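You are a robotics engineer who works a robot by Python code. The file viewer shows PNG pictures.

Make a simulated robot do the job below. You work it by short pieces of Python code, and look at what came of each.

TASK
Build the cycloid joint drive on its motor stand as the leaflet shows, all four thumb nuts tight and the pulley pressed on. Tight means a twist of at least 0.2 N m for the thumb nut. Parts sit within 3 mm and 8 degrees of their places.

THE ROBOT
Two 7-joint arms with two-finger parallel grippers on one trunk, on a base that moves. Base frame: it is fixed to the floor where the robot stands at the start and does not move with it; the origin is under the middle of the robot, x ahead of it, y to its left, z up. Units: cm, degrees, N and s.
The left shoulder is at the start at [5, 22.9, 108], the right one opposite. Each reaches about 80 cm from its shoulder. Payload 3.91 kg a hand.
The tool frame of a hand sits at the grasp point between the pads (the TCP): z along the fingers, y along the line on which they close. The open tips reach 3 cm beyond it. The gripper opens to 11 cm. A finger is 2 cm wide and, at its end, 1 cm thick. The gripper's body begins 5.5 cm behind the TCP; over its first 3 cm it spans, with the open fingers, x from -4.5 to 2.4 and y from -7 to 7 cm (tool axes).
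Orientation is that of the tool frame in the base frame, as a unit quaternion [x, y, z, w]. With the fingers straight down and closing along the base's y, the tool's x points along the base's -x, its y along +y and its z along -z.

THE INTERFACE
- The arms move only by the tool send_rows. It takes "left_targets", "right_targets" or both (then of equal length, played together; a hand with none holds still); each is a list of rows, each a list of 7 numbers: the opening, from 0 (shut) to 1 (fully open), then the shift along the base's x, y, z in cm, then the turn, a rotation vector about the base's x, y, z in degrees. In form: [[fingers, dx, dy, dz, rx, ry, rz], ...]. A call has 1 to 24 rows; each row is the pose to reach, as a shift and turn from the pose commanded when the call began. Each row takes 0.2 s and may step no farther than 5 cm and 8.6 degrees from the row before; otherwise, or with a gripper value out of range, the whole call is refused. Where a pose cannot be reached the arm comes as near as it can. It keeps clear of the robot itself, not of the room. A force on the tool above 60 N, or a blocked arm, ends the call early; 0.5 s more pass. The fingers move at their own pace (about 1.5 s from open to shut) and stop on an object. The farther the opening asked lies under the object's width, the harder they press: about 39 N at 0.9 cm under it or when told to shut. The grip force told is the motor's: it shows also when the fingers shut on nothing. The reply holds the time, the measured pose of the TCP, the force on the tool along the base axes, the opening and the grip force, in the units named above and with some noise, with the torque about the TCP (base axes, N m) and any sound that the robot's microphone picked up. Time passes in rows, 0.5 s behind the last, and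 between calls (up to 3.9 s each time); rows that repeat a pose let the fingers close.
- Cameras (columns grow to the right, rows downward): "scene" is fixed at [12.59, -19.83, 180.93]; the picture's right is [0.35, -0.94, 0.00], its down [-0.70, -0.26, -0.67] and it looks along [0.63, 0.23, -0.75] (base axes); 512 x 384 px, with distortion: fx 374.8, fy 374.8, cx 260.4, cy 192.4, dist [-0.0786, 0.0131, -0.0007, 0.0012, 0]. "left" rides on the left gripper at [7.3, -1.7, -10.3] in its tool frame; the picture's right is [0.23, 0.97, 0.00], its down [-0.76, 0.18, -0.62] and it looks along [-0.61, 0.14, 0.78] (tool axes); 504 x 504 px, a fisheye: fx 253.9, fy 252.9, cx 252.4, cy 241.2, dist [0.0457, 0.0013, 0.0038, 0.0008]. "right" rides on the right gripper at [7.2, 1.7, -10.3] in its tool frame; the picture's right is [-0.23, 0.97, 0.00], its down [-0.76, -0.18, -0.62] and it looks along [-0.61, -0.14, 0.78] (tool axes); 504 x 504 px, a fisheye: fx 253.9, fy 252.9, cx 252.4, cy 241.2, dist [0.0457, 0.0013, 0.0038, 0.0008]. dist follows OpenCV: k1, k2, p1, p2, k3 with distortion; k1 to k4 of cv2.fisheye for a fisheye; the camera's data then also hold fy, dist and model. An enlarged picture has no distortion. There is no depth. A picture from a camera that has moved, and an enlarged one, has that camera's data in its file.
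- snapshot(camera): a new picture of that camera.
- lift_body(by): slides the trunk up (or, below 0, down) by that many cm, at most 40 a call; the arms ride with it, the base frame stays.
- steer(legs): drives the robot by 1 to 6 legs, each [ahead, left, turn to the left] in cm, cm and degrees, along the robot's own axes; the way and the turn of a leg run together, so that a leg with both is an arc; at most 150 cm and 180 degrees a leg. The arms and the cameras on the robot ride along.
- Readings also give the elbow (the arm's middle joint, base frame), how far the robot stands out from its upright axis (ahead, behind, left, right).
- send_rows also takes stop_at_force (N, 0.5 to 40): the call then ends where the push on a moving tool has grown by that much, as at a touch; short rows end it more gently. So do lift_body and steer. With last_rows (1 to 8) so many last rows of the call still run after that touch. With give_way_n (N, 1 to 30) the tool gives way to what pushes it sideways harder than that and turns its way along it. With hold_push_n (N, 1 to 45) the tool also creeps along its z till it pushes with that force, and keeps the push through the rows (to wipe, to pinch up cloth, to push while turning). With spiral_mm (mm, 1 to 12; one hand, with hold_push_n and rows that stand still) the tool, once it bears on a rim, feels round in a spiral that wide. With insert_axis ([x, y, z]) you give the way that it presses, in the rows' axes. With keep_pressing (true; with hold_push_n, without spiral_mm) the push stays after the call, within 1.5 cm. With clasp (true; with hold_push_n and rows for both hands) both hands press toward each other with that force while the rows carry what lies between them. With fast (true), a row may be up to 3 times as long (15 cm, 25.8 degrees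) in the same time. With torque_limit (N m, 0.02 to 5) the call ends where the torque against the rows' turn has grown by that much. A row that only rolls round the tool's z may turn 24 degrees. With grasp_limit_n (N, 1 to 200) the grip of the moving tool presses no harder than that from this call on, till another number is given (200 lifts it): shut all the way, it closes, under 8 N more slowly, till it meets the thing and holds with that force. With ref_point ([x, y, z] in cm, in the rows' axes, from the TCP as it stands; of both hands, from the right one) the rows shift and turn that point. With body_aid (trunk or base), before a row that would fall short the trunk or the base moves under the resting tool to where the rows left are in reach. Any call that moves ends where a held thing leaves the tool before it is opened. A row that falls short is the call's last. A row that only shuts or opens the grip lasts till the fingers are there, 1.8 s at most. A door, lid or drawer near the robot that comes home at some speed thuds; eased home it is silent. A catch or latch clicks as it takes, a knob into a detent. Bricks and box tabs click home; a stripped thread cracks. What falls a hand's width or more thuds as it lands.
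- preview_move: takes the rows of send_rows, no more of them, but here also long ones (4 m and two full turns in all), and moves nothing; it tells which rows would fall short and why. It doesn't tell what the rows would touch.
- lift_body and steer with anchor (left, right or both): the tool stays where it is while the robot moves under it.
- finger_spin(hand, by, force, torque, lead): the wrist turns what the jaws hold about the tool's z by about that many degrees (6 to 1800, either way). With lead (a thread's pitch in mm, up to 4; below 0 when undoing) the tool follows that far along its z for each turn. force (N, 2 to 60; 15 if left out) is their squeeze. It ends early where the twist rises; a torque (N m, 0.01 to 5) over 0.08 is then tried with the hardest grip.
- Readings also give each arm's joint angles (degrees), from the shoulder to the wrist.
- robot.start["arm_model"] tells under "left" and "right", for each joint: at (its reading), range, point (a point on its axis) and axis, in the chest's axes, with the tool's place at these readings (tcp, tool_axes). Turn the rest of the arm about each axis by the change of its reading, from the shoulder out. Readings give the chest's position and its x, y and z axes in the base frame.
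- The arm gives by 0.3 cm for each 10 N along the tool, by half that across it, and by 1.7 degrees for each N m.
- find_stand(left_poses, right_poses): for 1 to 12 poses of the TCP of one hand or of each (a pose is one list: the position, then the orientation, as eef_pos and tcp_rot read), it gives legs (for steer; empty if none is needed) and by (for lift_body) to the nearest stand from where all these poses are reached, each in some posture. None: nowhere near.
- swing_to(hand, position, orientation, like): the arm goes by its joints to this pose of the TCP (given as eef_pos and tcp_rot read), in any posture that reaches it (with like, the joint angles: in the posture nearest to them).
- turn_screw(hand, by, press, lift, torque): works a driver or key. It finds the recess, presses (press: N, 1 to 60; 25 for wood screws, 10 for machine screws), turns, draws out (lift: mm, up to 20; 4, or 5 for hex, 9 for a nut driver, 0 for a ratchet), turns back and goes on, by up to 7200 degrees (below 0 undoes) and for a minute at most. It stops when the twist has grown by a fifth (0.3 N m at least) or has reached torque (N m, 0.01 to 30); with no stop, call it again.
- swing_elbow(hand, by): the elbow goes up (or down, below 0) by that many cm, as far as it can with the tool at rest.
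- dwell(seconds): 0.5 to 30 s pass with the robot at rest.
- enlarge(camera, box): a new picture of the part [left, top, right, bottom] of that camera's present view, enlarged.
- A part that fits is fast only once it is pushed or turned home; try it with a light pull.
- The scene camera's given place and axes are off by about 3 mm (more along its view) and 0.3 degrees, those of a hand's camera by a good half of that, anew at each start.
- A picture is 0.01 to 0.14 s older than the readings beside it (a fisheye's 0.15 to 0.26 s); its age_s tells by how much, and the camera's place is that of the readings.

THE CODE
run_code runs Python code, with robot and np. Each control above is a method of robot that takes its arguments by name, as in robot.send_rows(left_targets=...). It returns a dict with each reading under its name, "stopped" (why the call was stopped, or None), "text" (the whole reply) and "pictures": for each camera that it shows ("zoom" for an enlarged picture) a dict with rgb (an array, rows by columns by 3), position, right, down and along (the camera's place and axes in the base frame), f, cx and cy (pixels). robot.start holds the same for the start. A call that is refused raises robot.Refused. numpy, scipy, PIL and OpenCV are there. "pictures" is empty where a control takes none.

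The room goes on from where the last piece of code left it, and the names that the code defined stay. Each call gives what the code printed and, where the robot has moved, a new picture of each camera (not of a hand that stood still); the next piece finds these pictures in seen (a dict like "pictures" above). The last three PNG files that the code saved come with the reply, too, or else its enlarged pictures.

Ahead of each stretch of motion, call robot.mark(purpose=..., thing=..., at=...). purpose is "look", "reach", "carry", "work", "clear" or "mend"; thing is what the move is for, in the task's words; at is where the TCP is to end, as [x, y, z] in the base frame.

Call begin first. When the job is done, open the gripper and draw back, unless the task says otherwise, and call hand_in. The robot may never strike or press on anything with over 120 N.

Request:
begin()

```text
The code runs in /workdir/runs/start0.
time: 0.0
left_eef_pos: [39.26, 13.97, 114.97]
left_tcp_rot: [0.0, 1.0, 0.0, 0.001]
left_force: [0.4, -0.9, -0.4]
left_moment: [0.01, 0.0, 0.05]
left_width: 10.99
left_finger_force: 0.0
left_joint angles: [116.4, 34.0, -75.5, 95.7, -62.9, 115.2, -109.2]
left_elbow: [29.01, 38.4, 120.58]
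right_eef_pos: [37.16, -18.79, 109.19]
right_tcp_rot: [0.001, 1.0, 0.0, 0.001]
right_force: [-0.4, 0.7, 0.6]
right_moment: [0.0, -0.01, 0.02]
right_width: 10.99
right_finger_force: 0.1
right_joint angles: [105.1, 45.5, -68.9, 110.2, -67.1, 115.2, -108.1]
right_elbow: [26.94, -43.56, 114.83]
trunk travel left (down, up): [-30.0, 20.3]
robot x, y, heading: [-0.11, -0.02, -0.1]
stands out: [43.8, 29.5, 45.3, 50.5]
chest position: [-0.13, 0.04, 108.1]
chest axes: [[1.0, 0.0, 0.0], [0.0, 1.0, 0.0], [0.0, 0.0, 1.0]]
at 0 s; pictures: scene, right, left
```

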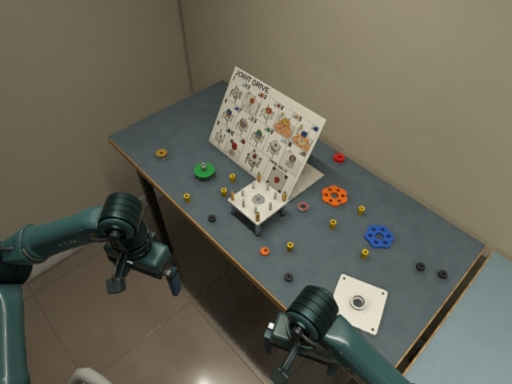

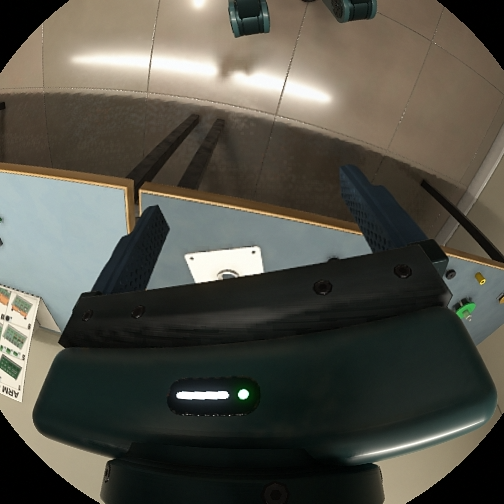

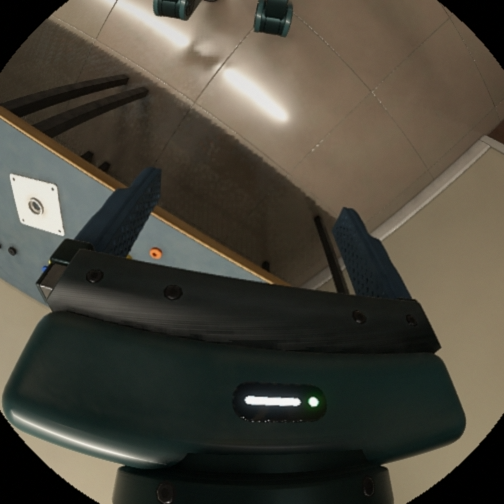

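```python
from PIL import Image
import os
print(robot.start.keys())
print(robot.start["arm_model"])
def sv(p,name):
    Image.fromarray(np.asarray(p['rgb']).astype(np.uint8)).save(name)
r=robot.enlarge(camera="scene",box=[200,60,335,205])
print(r['text'])
p=r['pictures']['zoom']; print({k:v for k,v in p.items() if k!='rgb'}, p['rgb'].shape)
```

```text
dict_keys(['stopped', 'text', 'time', 'left_eef_pos', 'left_tcp_rot', 'left_force', 'left_moment', 'left_width', 'left_finger_force', 'left_joint angles', 'left_elbow', 'right_eef_pos', 'right_tcp_rot', 'right_force', 'right_moment', 'right_width', 'right_finger_force', 'right_joint angles', 'right_elbow', 'trunk travel left (down, up)', 'robot x, y, heading', 'stands out', 'chest position', 'chest axes', 'pictures', 'arm_model'])
{'left': {'at': [116.45, 33.96, -75.53, 95.7, -62.87, 115.16, -109.18], 'range': [[-66.0, 170.0], [-23.0, 147.0], [-147.0, 147.0], [2.0, 144.0], [-164.0, 164.0], [-115.0, 115.0], [-172.0, 172.0]], 'point': [[5.0, 16.46, 0.0], [5.0, 22.9, 0.0], [11.91, 28.1, 3.44], [28.77, 38.61, 12.38], [33.17, 31.36, 17.3], [39.24, 13.92, 25.98], [39.25, 13.92, 20.48]], 'axis': [[0.0, -1.0, 0.0], [-0.4454, 0.0, 0.8953], [-0.7426, -0.5586, -0.3694], [0.5562, -0.2072, -0.8048], [-0.2974, 0.8546, -0.4256], [0.9443, 0.3292, 0.0012], [-0.0013, 0.0001, 1.0]], 'slides': [False, False, False, False, False, False, False], 'tcp': [39.27, 13.92, 6.98], 'tool_axes': [[-1.0, -0.0007, -0.0013], [-0.0007, 1.0, -0.0001], [0.0013, -0.0001, -1.0]]}, 'right': {'at': [105.09, 45.52, -68.91, 110.2, -67.12, 115.16, -108.11], 'range': [[-66.0, 170.0], [-23.0, 147.0], [-147.0, 147.0], [2.0, 144.0], [-164.0, 164.0], [-115.0, 115.0], [-172.0, 172.0]], 'point': [[5.0, -16.46, 0.0], [5.0, -22.9, 0.0], [11.29, -29.54, 1.7], [27.07, -43.71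, 6.7], [31.42, -36.34, 11.49], [37.17, -18.8, 20.17], [37.17, -18.8, 14.67]], 'axis': [[0.0, -1.0, 0.0], [0.2604, 0.0, -0.9655], [0.6765, -0.7135, 0.1825], [-0.4909, -0.2521, 0.834], [0.2817, 0.8599, 0.4257], [-0.9504, 0.311, 0.0008], [-0.0006, 0.0009, -1.0]], 'slides': [False, False, False, False, False, False, False], 'tcp': [37.16, -18.79, 1.17], 'tool_axes': [[-1.0, 0.0001, 0.0006], [0.0001, 1.0, 0.0009], [-0.0006, 0.0009, -1.0]]}}
2.62 times; it has an f, cx and cy of its own
{'position': array([ 12.59, -19.83, 180.93]), 'right': array([ 0.3463, -0.9381,  0.    ]), 'down': array([-0.6993, -0.2581, -0.6666]), 'along': array([ 0.6254,  0.2308, -0.7454]), 'f': 981.6, 'cx': 237.3, 'cy': 350.7, 'age_s': 0.051} (384, 512, 3)
at 0 s; pictures: 002_zoom.png
```

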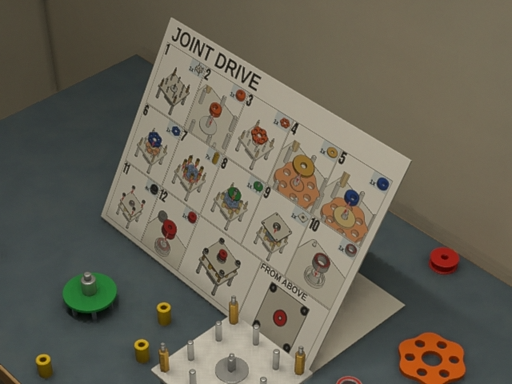

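```python
def zoom(cam,box,name=None,scale=2):
    r=robot.enlarge(camera=cam,box=box)
    p=r['pictures']['zoom']
    if name:
        im=Image.fromarray(np.asarray(p['rgb']).astype(np.uint8))
        im=im.resize((im.width*scale,im.height*scale),Image.LANCZOS)
        im.save(name)
    return p
a=zoom("scene",[215,72,280,120],"a.png")
b=zoom("scene",[260,97,325,146],"b.png")
c=zoom("scene",[208,103,273,152],"c.png")
```

```text
at 0 s; pictures: a.png, b.png, c.png
```

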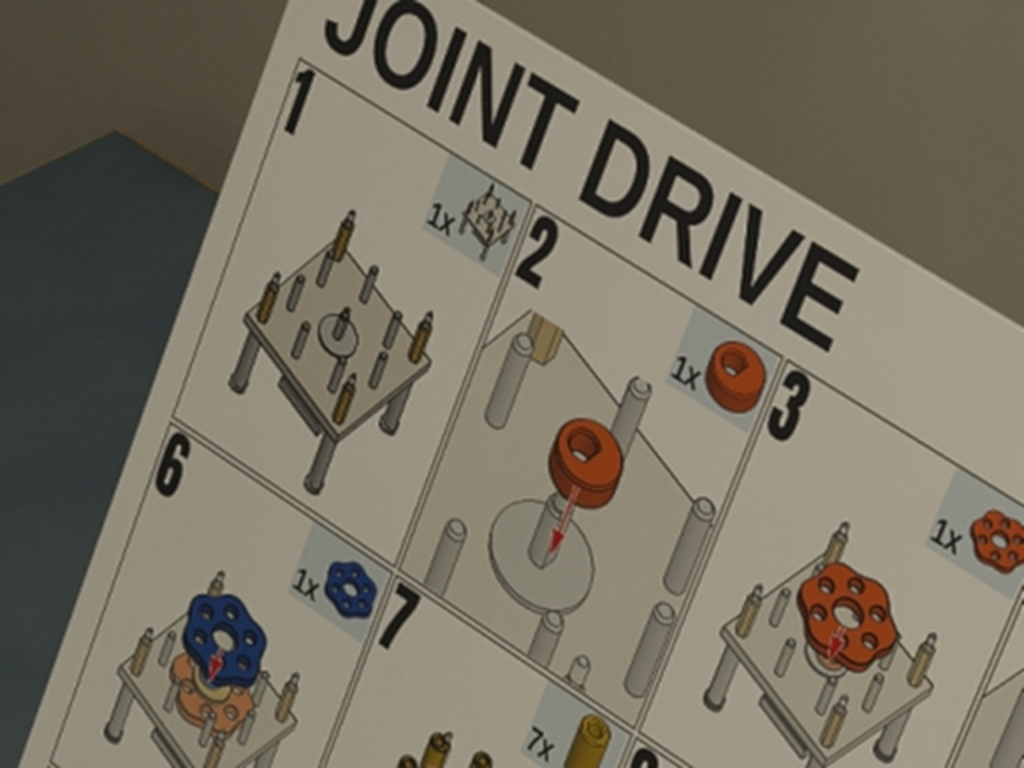

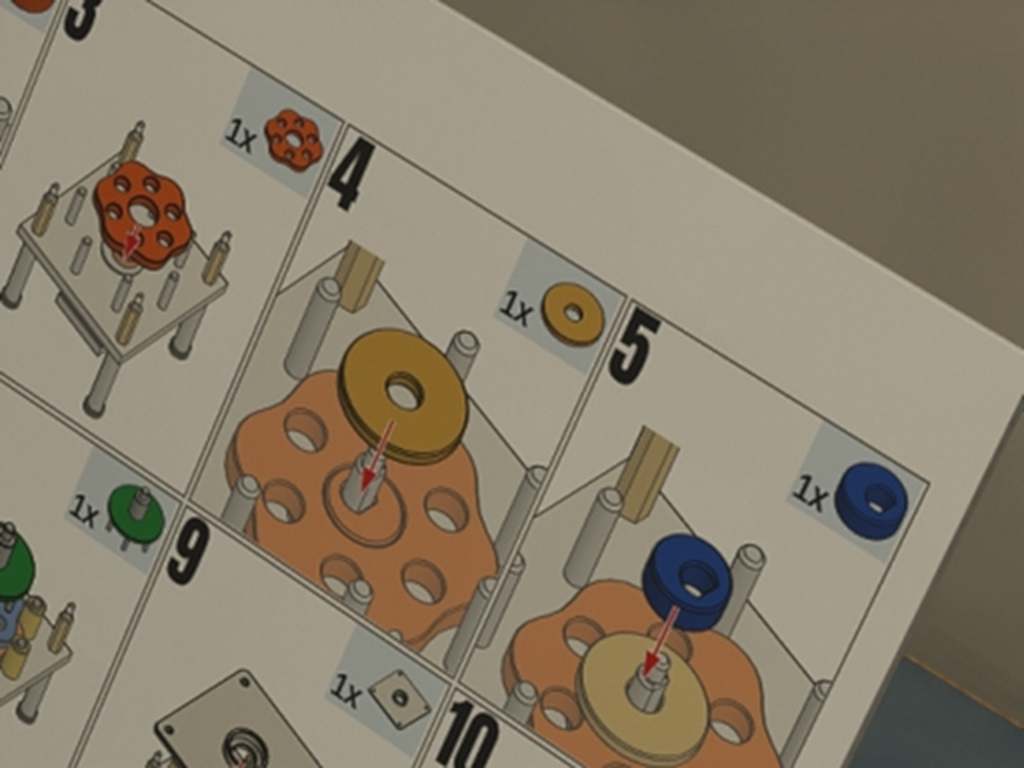

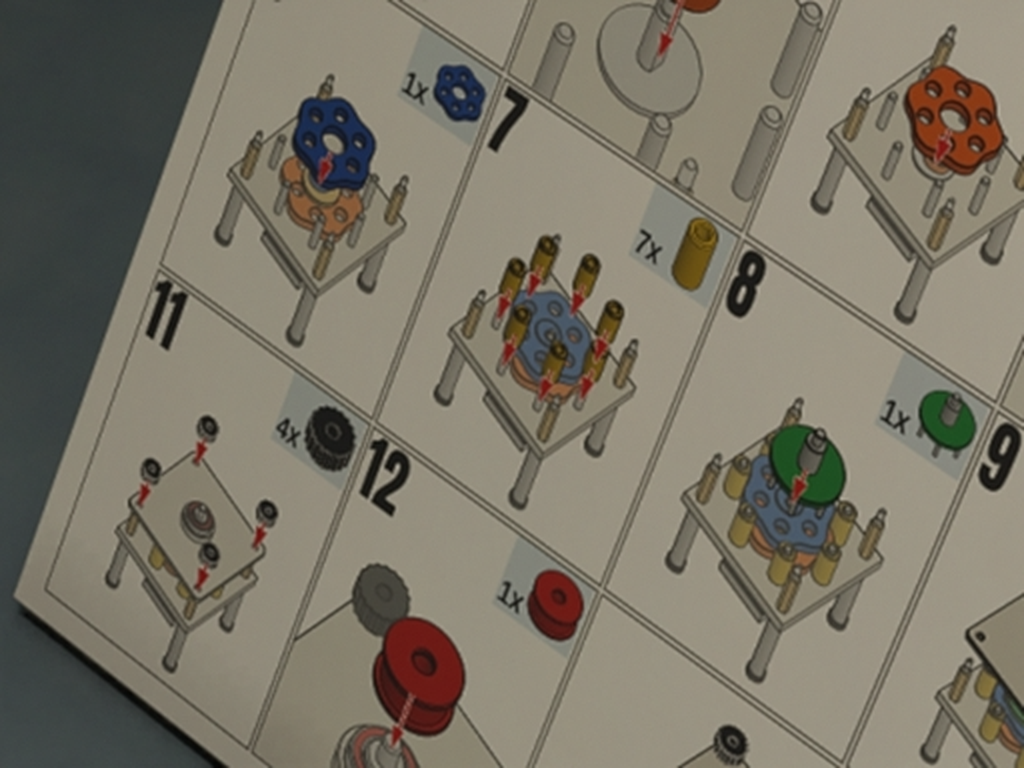

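```python
a=zoom("scene",[250,125,315,174],"a.png")
b=zoom("scene",[208,125,273,174],"b.png")
c=zoom("scene",[238,148,303,197],"c.png")
```

```text
at 0 s; pictures: a.png, b.png, c.png
```

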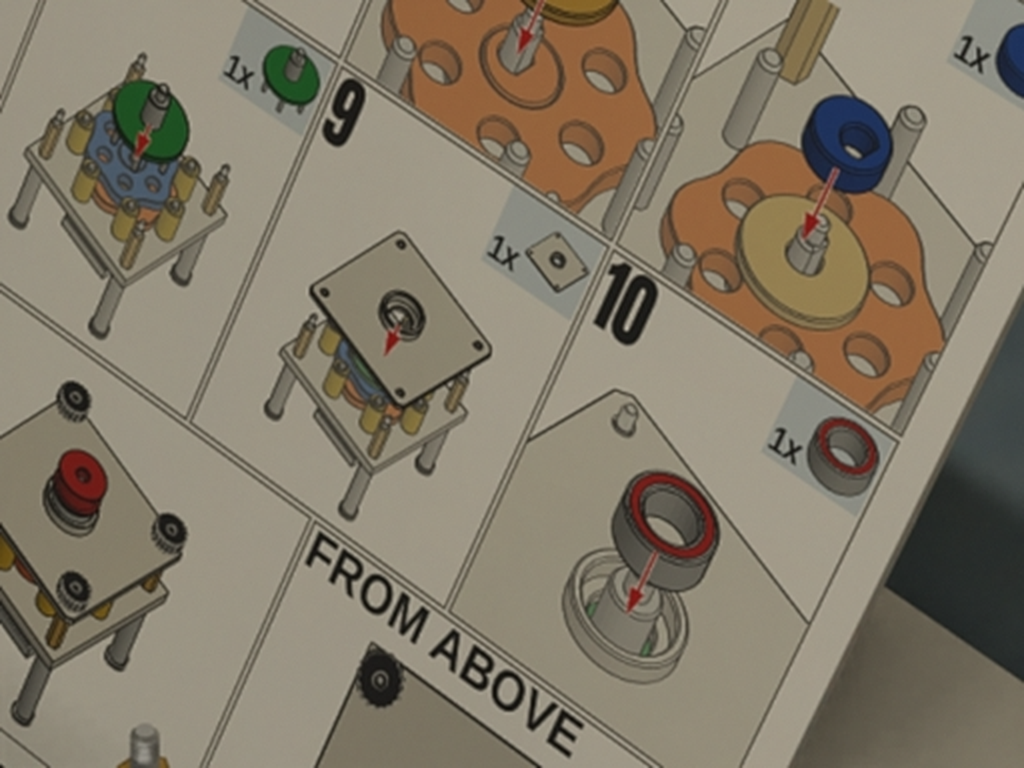

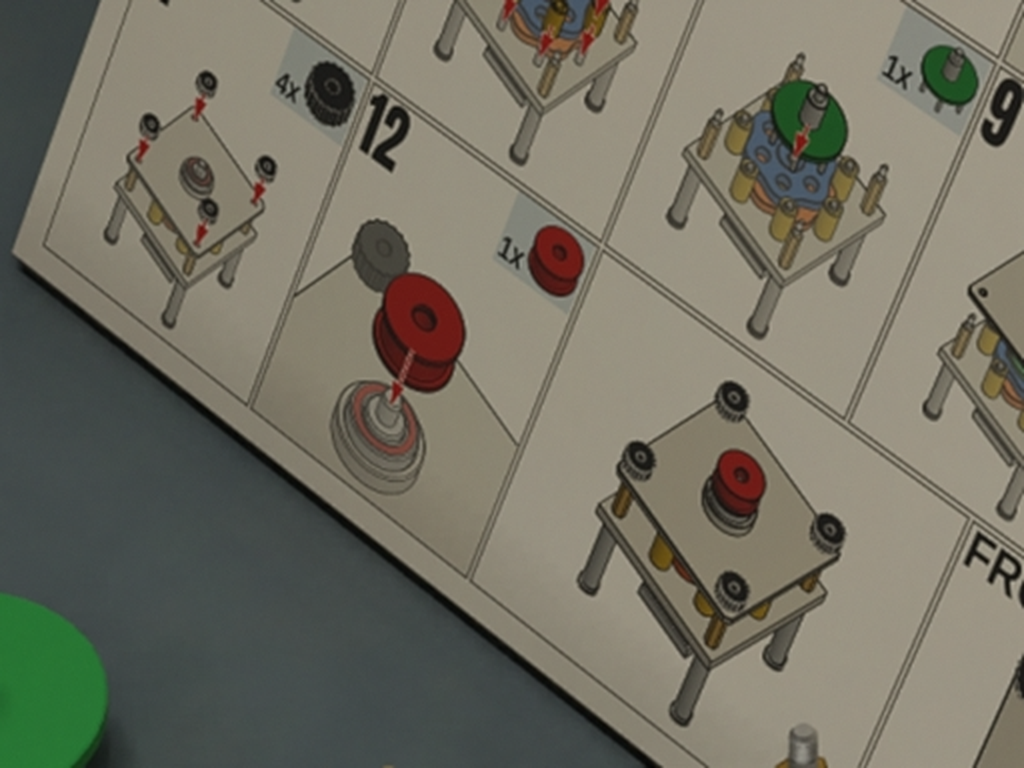

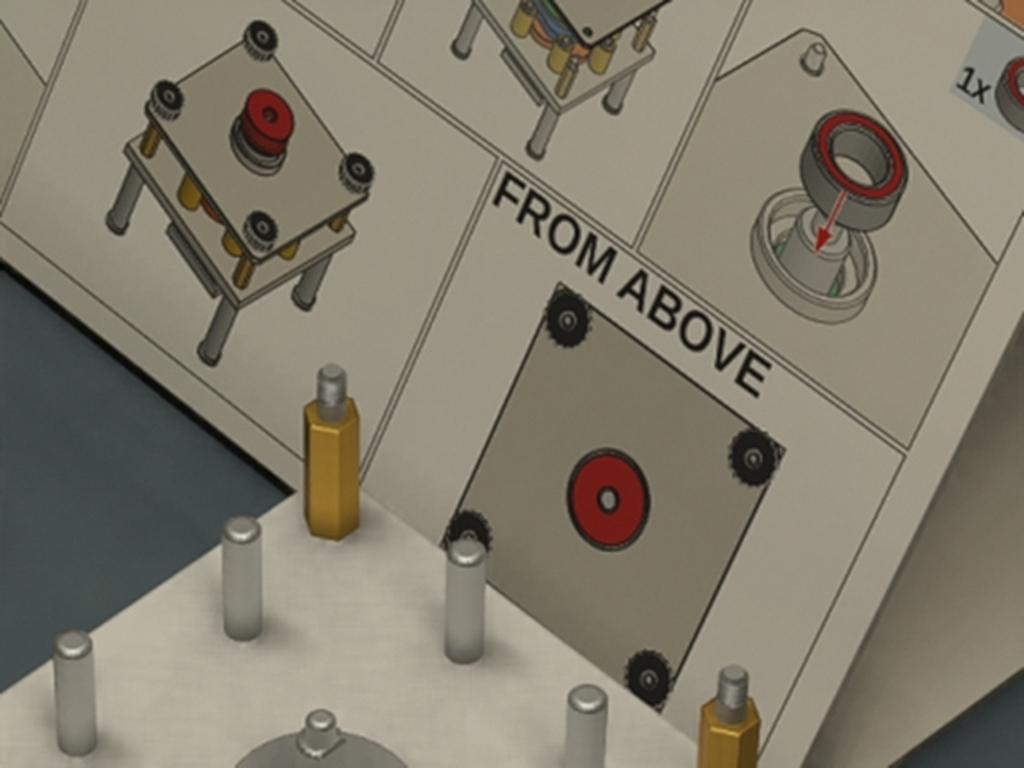

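```python
a=zoom("scene",[222,170,302,240],"a.png")
b=zoom("scene",[140,130,260,230],"b.png")
c=zoom("scene",[310,180,470,340],"c.png")
```

```text
at 0 s; pictures: a.png, b.png, c.png
```

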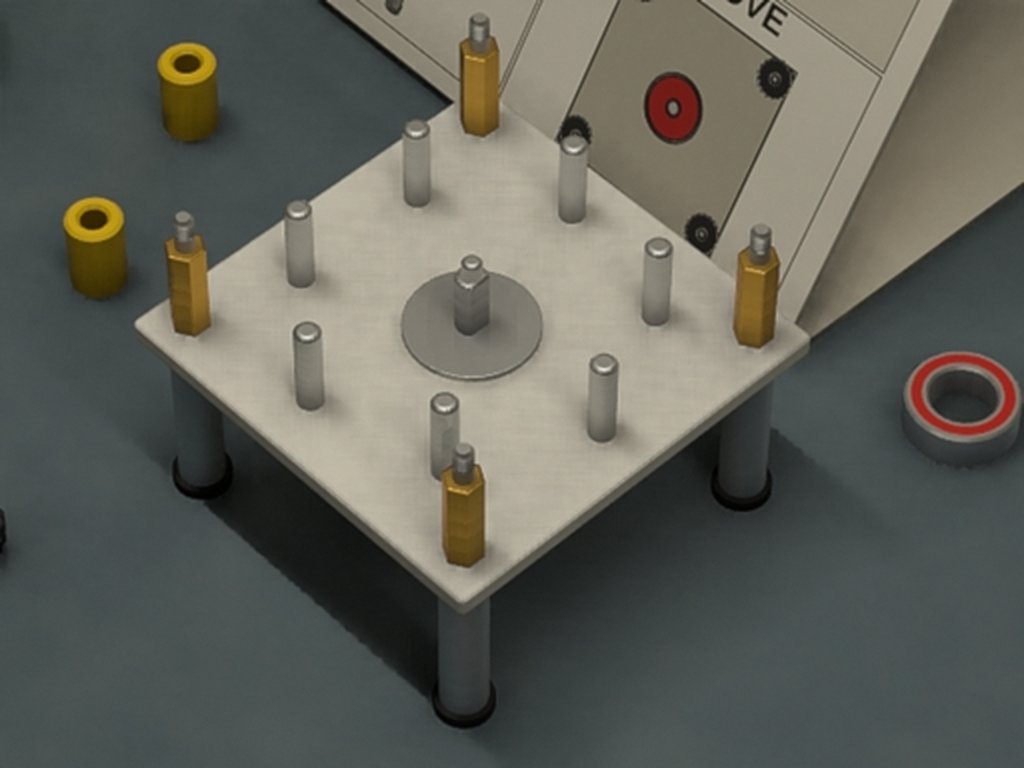

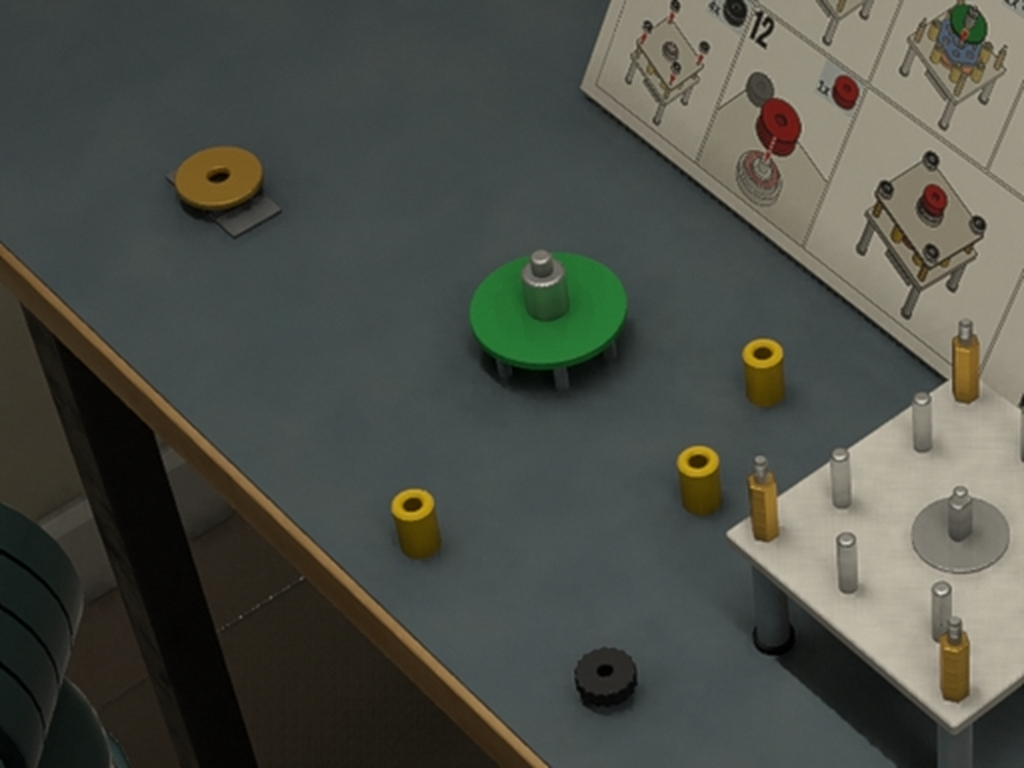

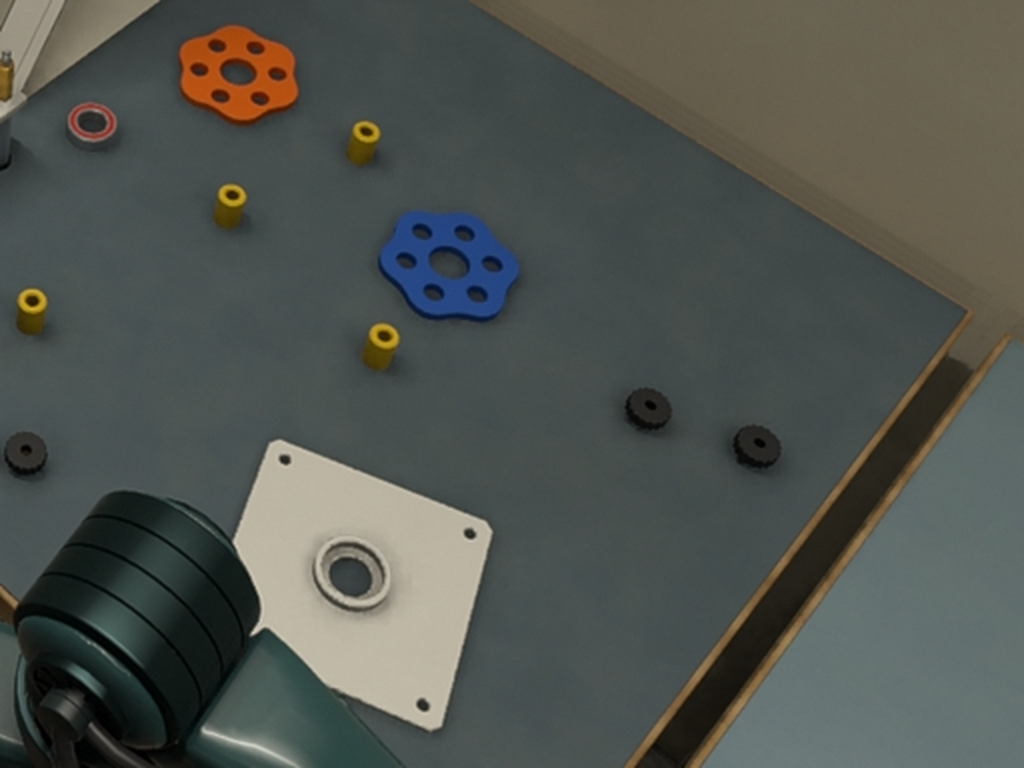

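```python
a=zoom("right",[160,190,400,310],"a.png")
b=zoom("left",[0,150,200,310],"b.png")
c=zoom("right",[424,240,504,330],"c.png")
for p in (a,b,c): print({k:v for k,v in p.items() if k!='rgb'}, p['rgb'].shape)
for k,p in robot.start['pictures'].items(): print(k,{k:v for k,v in p.items() if k!='rgb'}, p['rgb'].shape)
```

```text
{'position': array([ 29.92, -17.  , 119.54]), 'right': array([ 2.269e-01,  9.739e-01, -7.000e-04]), 'down': array([ 0.7618, -0.177 ,  0.6232]), 'along': array([ 0.6068, -0.1419, -0.782 ]), 'f': 481.2, 'cx': 186.0, 'cy': 232.2, 'age_s': 0.197} (504, 504, 3)
{'position': array([ 32.13,  12.28, 125.24]), 'right': array([-2.284e-01,  9.736e-01,  5.000e-04]), 'down': array([0.7607, 0.1781, 0.6241]), 'along': array([ 0.6075,  0.1429, -0.7813]), 'f': 396.5, 'cx': 586.7, 'cy': 279.9, 'age_s': 0.212} (504, 504, 3)
{'position': array([ 29.92, -17.  , 119.54]), 'right': array([ 2.269e-01,  9.739e-01, -7.000e-04]), 'down': array([ 0.7618, -0.177 ,  0.6232]), 'along': array([ 0.6068, -0.1419, -0.782 ]), 'f': 732.9, 'cx': -571.7, 'cy': 63.7, 'age_s': 0.197} (504, 504, 3)
scene {'position': array([ 12.59, -19.83, 180.93]), 'right': array([ 0.3463, -0.9381,  0.    ]), 'down': array([-0.6993, -0.2581, -0.6666]), 'along': array([ 0.6254,  0.2308, -0.7454]), 'f': 374.8, 'cx': 260.4, 'cy': 192.4, 'fy': 374.8, 'dist': array([-0.0786,  0.0131, -0.0007,  0.0012,  0.    ]), 'model': 'radial', 'age_s': 0.051} (384, 512, 3)
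right {'position': array([ 29.92, -17.  , 119.54]), 'right': array([ 2.269e-01,  9.739e-01, -7.000e-04]), 'down': array([ 0.7618, -0.177 ,  0.6232]), 'along': array([ 0.6068, -0.1419, -0.782 ]), 'f': 253.9, 'cx': 252.4, 'cy': 241.2, 'fy': 252.9, 'dist': array([0.0457, 0.0013, 0.0038, 0.0008]), 'model': 'fisheye', 'age_s': 0.197} (504, 504, 3)
left {'position': array([ 32.13,  12.28, 125.24]), 'right': array([-2.284e-01,  9.736e-01,  5.000e-04]), 'down': array([0.7607, 0.1781, 0.6241]), 'along': array([ 0.6075,  0.1429, -0.7813]), 'f': 253.9, 'cx': 252.4, 'cy': 241.2, 'fy': 252.9, 'dist': array([0.0457, 0.0013, 0.0038, 0.0008]), 'model': 'fisheye', 'age_s': 0.212} (504, 504, 3)
at 0 s; pictures: a.png, b.png, c.png
```

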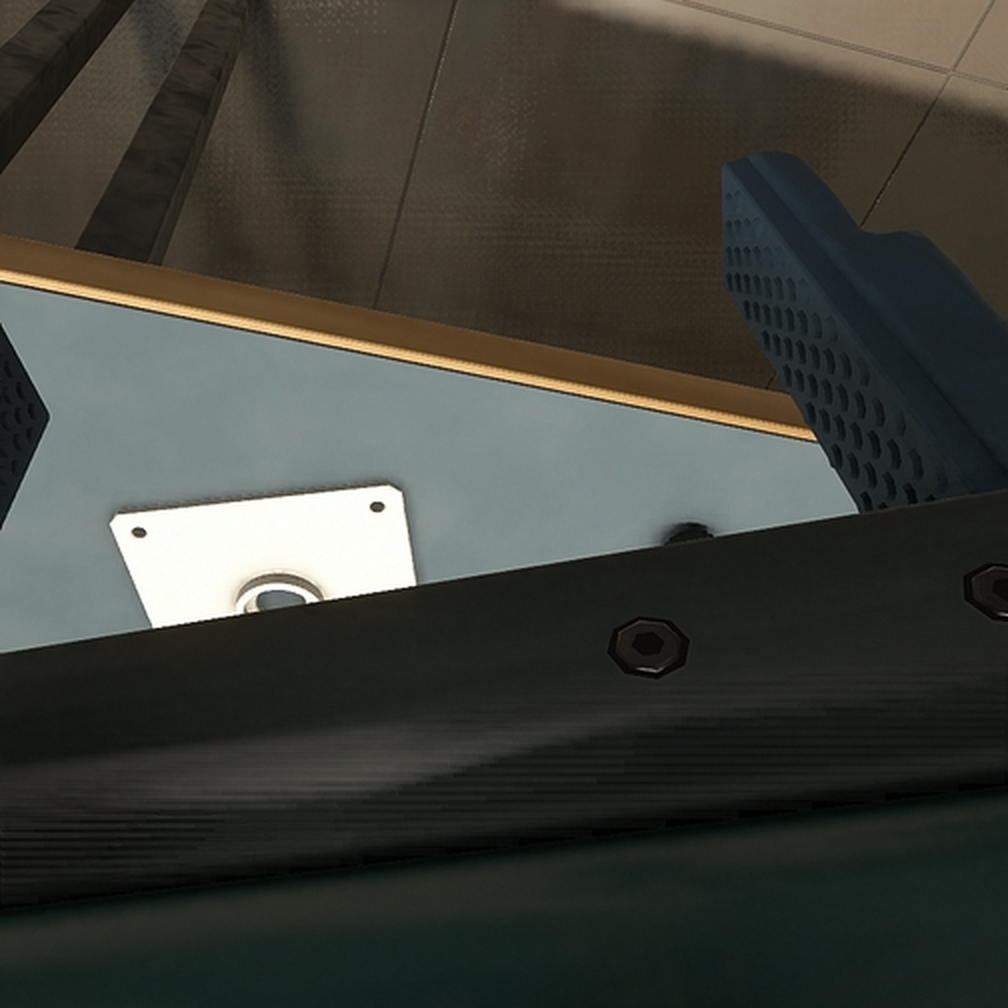

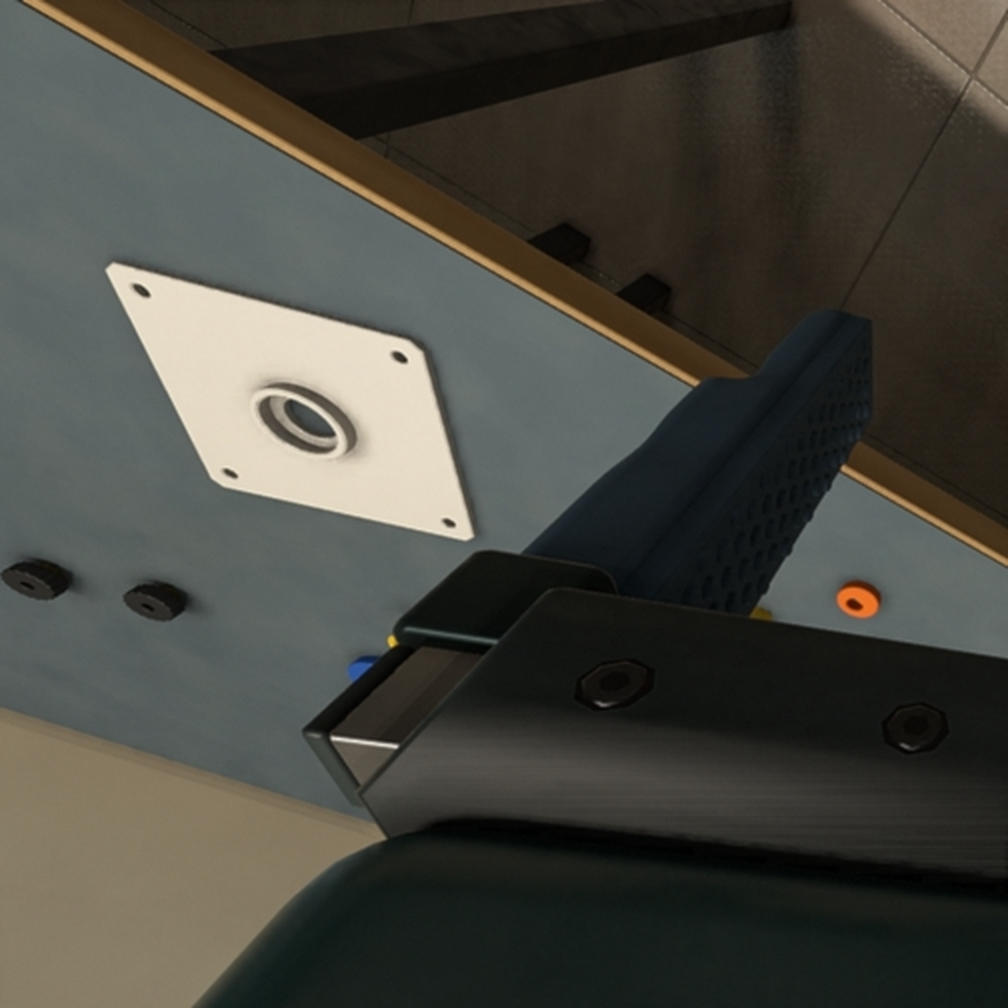

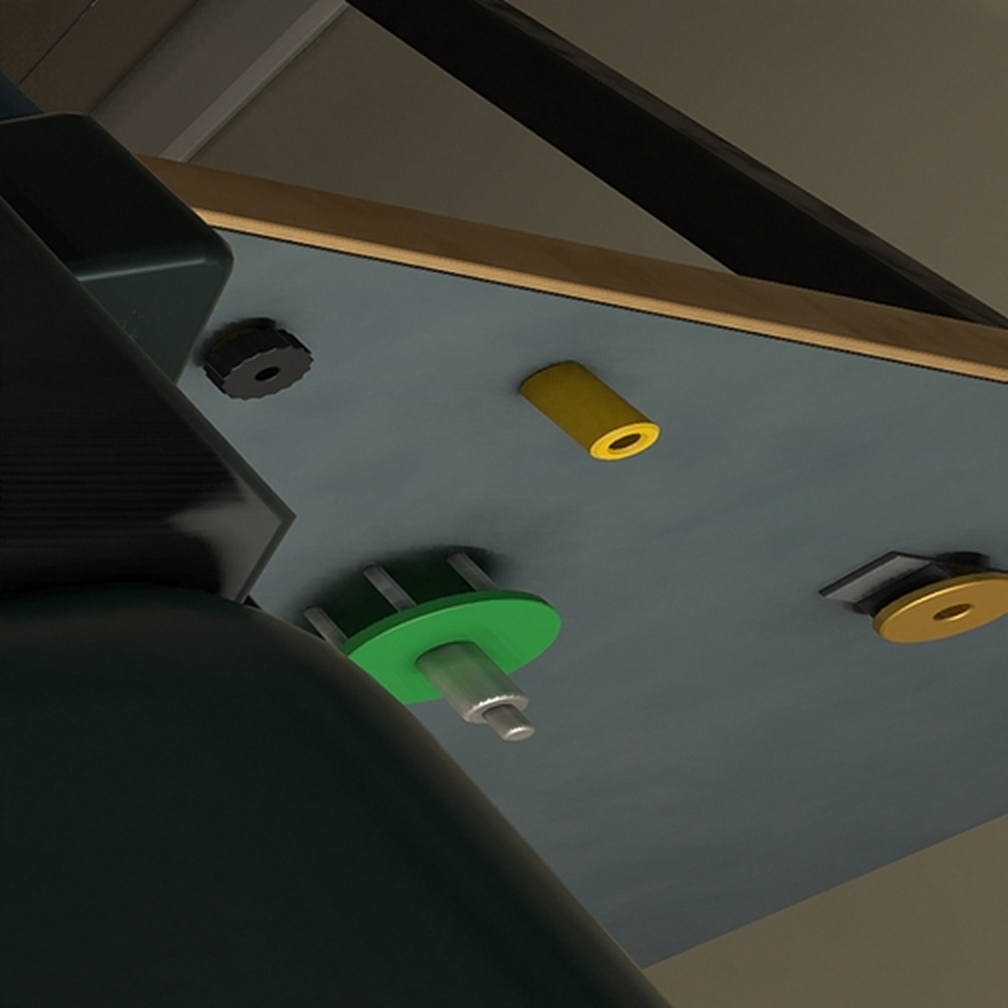

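```python
import cv2
from scipy.spatial.transform import Rotation as Rot
from scipy.optimize import least_squares
np.set_printoptions(precision=3,suppress=True,linewidth=150)
def Rcam(p):
    R=np.array([p['right'],p['down'],p['along']],float)
    U,S,Vt=np.linalg.svd(R); return U@Vt
def ray(p,uv):
    uv=np.asarray(uv,float).reshape(-1,1,2)
    K=np.array([[p['f'],0,p['cx']],[0,p.get('fy',p['f']),p['cy']],[0,0,1]])
    m=p.get('model')
    if m=='fisheye': n=cv2.fisheye.undistortPoints(uv,K,np.asarray(p['dist'],float))
    elif m=='radial': n=cv2.undistortPoints(uv,K,np.asarray(p['dist'],float))
    else: n=cv2.undistortPoints(uv,K,None)
    n=n.reshape(-1,2)
    d=np.c_[n,np.ones(len(n))]@Rcam(p)
    d/=np.linalg.norm(d,axis=1)[:,None]
    return d if len(d)>1 else d[0]
def proj(p,X):
    X=np.asarray(X,float).reshape(-1,3)
    c=(X-p['position'])@Rcam(p).T
    K=np.array([[p['f'],0,p['cx']],[0,p.get('fy',p['f']),p['cy']],[0,0,1]])
    m=p.get('model')
    if m=='fisheye': uv=cv2.fisheye.projectPoints(c.reshape(-1,1,3),np.zeros(3),np.zeros(3),K,np.asarray(p['dist'],float))[0]
    elif m=='radial': uv=cv2.projectPoints(c,np.zeros(3),np.zeros(3),K,np.asarray(p['dist'],float))[0]
    else: uv=(c[:,:2]/c[:,2:])*[K[0,0],K[1,1]]+[p['cx'],p['cy']]
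    uv=uv.reshape(-1,2)
    return uv if len(uv)>1 else uv[0]
def onz(p,uv,z):
    d=np.atleast_2d(ray(p,uv)); t=(z-p['position'][2])/d[:,2]
    X=p['position']+d*t[:,None]
    return X if len(X)>1 else X[0]
def tri(obs):
    A=np.zeros((3,3));bb=np.zeros(3)
    for p,uv in obs:
        d=ray(p,uv);M=np.eye(3)-np.outer(d,d);A+=M;bb+=M@p['position']
    X=np.linalg.solve(A,bb)
    return X,[float(np.linalg.norm(np.cross(X-p['position'],ray(p,uv)))) for p,uv in obs]
def u2(uv,s=2): return (np.asarray(uv,float)+0.5)/s-0.5
R0a,L0b,R0c=a,b,c
S0a=zoom("scene",[222,170,302,240]);S0b=zoom("scene",[140,130,260,230]);S0c=zoom("scene",[310,180,470,340])
print('cover holes')
print(tri([(S0c,u2([422,705])),(L0b,u2([141,290])),(R0a,u2([139,532]))]))
print(tri([(S0c,u2([469,533])),(L0b,u2([230,472]))]))
print(tri([(S0c,u2([285,459])),(L0b,u2([448,522]))]))
print(tri([(R0a,u2([377,507])),(L0b,u2([400,357]))]))
print('nuts')
print(tri([(S0c,u2([650,405])),(L0b,u2([147,607]))]))
print(tri([(S0c,u2([759,442])),(L0b,u2([27,585]))]))
print(tri([(S0b,u2([605,670])),(R0c,u2([267,373]))]))
print('roller',tri([(S0b,u2([413,504])),(R0c,u2([625,441]))]))
print('green top',tri([(S0b,u2([541,257])),(R0c,u2([518,733]))]))
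print('washer',tri([(S0b,u2([218,175])),(R0c,u2([953,613]))]))
```

```text
cover holes
(array([ 57.392, -34.365,  86.179]), [0.21584246944165011, 0.11938034611716047, 0.3142022992735845])
(array([ 68.57 , -35.153,  86.259]), [0.04525196270640091, 0.04525196270640548])
(array([ 69.585, -24.02 ,  86.306]), [0.04668619944088612, 0.046686199440880455])
(array([ 58.778, -23.532,  85.649]), [0.05220772931852097, 0.05220772931849659])
nuts
(array([ 80.517, -44.239,  87.202]), [0.0037615623748123847, 0.0037615623748012456])
(array([ 80.166, -50.628,  87.157]), [0.013813883270891263, 0.013813883270863676])
(array([76.413, 20.366, 86.413]), [0.007317968196267158, 0.0073179681962467985])
roller (array([80.833, 31.527, 87.841]), [0.022651690918588305, 0.022651690918589894])
green top (array([93.991, 31.351, 90.949]), [0.030599924549741583, 0.030599924549734786])
washer (array([97.815, 51.419, 86.436]), [0.01651543290522506, 0.0165154329052143])
at 0 s; pictures: 015_zoom.png, 016_zoom.png, 017_zoom.png
```

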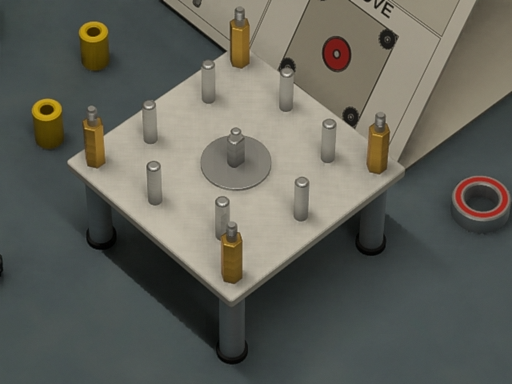

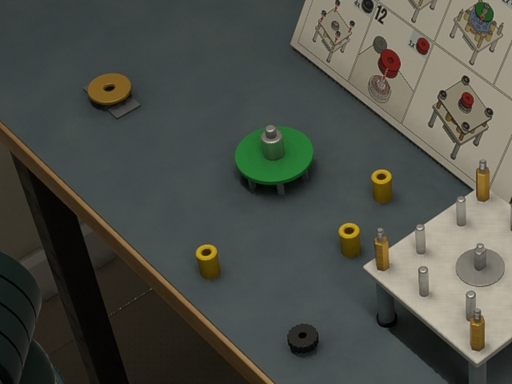

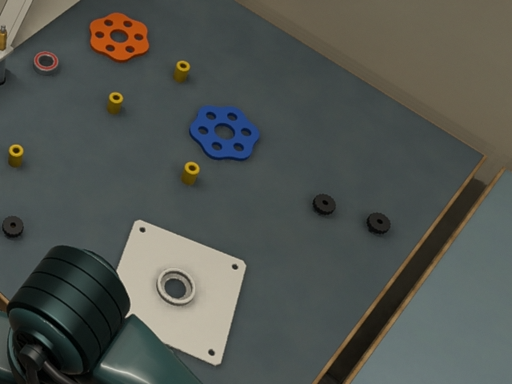

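```python
S0=robot.start['pictures']['scene']
ZT=85.6
pts={'washer':(160,153),'green':(204,170),'r1':(232,177),'r2':(224,191),'r3':(187,197),'n1':(212,218),'ocam':(265,251),'r4':(290,245),'n2':(289,277),'bear':(303,206),'pulley':(339,157),'odisc':(334,195),'r5':(362,210),'r6':(333,224),'bdisc':(379,237),'r7':(365,253),'n3':(420,267),'n4':(442,274),'cover':(359,303),
'tblNL':(108,138),'tblFL':(224,80),'tblFR':(486,247),'tblNR':(395,368),'tblNmid':(285,310),'leafBL':(208,140),'leafBR':(287,204),'leafback':(324,175)}
for k,v in pts.items(): print(k,onz(S0,v,ZT+(0.7 if k[:3] not in('tbl','lea') else 0)))
print('feet',onz(S0a,u2([[203,478],[464,705],[741,486]]),ZT))
for z in (91,92,93,94):
    print(z,onz(S0a,u2([[135,323],[464,603],[811,344]]),z))
print(tri([(S0,(236,67)),(S0,(236,67))]) if 0 else '')
a=zoom("scene",[240,225,320,290],"a.png")
b=zoom("scene",[290,140,370,215],"b.png")
c=zoom("scene",[242,186,274,210],"c.png")
```

```text
washer [97.551 51.865 86.3  ]
green [95.085 32.189 86.3  ]
r1 [95.341 21.367 86.3  ]
r2 [88.292 21.312 86.3  ]
r3 [81.484 31.909 86.3  ]
n1 [76.313 20.194 86.3  ]
ocam [70.496  0.086 86.3  ]
r4 [75.11  -6.263 86.3  ]
n2 [64.654 -9.23  86.3  ]
bear [91.203 -5.722 86.3  ]
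pulley [118.627 -11.798  86.3  ]
odisc [ 99.473 -14.232  86.3  ]
r5 [ 96.228 -24.332  86.3  ]
r6 [ 87.354 -16.674  86.3  ]
bdisc [ 87.319 -31.225  86.3  ]
r7 [ 80.036 -28.138  86.3  ]
n3 [ 80.688 -44.27   86.3  ]
n4 [ 80.452 -50.603  86.3  ]
cover [ 63.539 -29.44   86.3  ]
tblNL [98.796 76.865 85.6  ]
tblFL [153.255  50.393  85.6  ]
tblFR [ 95.42  -63.655  85.6  ]
tblNR [ 49.785 -41.222  85.6  ]
tblNmid [ 55.146 -11.142  85.6  ]
leafBL [111.273  38.463  85.6  ]
leafBR [90.779 -0.387 85.6  ]
leafback [108.232  -8.707  85.6  ]
feet [[80.896 14.612 85.6  ]
 [75.891  4.472 85.6  ]
 [86.131 -0.444 85.6  ]]
91 [[81.618 16.739 91.   ]
 [75.48   4.286 91.   ]
 [87.62  -1.823 91.   ]]
92 [[80.85  16.332 92.   ]
 [74.781  4.018 92.   ]
 [86.785 -2.023 92.   ]]
93 [[80.082 15.926 93.   ]
 [74.081  3.75  93.   ]
 [85.951 -2.224 93.   ]]
94 [[79.315 15.519 94.   ]
 [73.382  3.482 94.   ]
 [85.117 -2.424 94.   ]]
at 0 s; pictures: a.png, b.png, c.png
```

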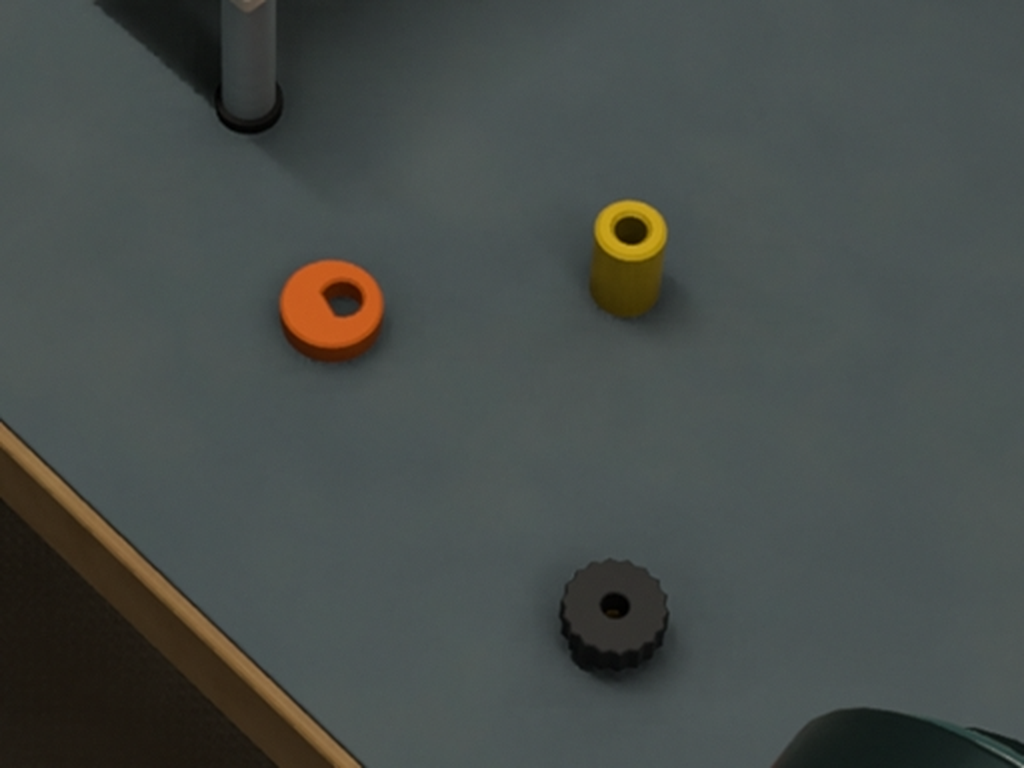

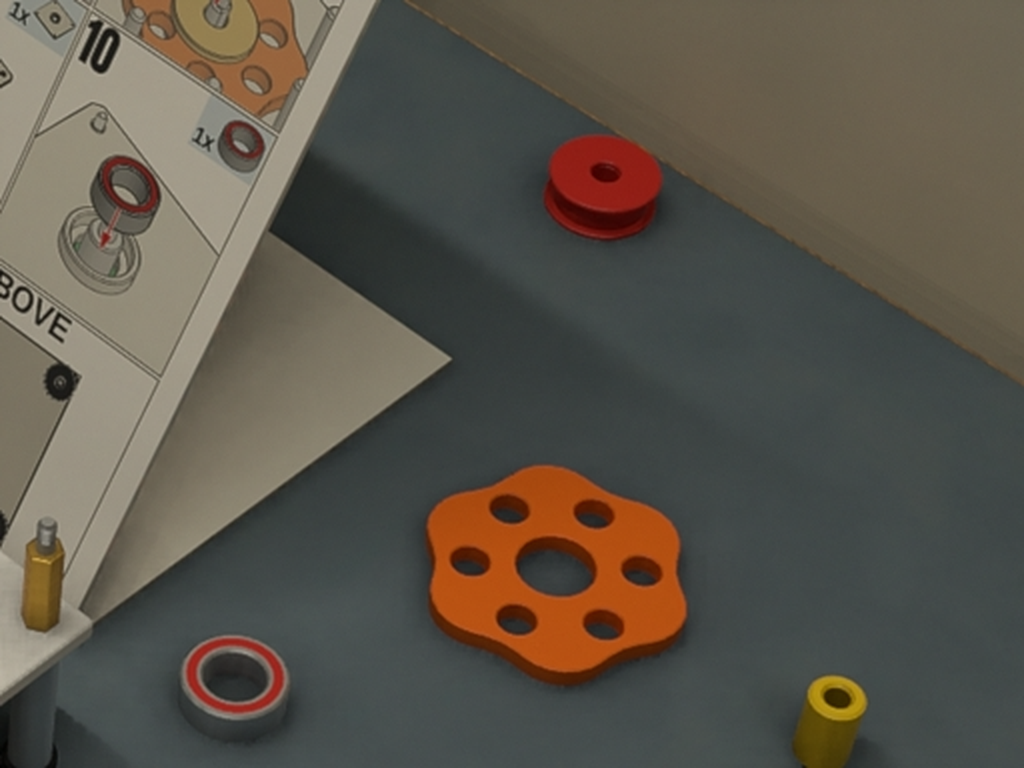

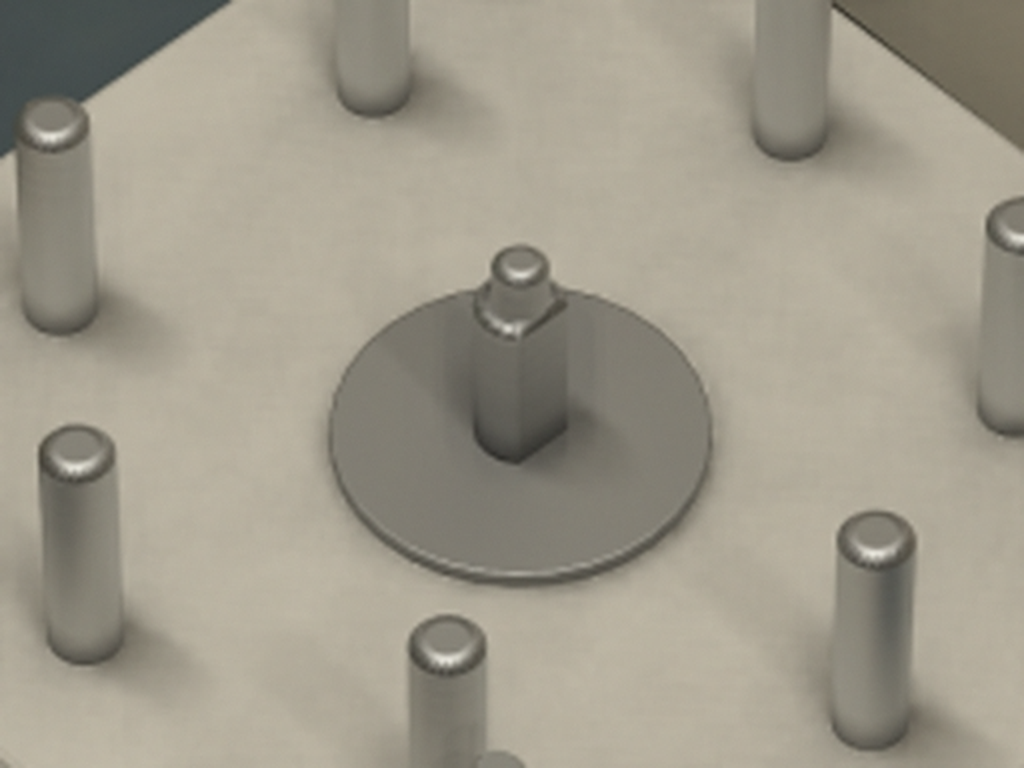

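```python
a=zoom("scene",[100,60,260,180],"a.png")
b=zoom("scene",[250,250,410,384],"b.png")
c=zoom("left",[130,220,300,320],"c.png")
```

```text
at 0 s; pictures: a.png, b.png, c.png
```

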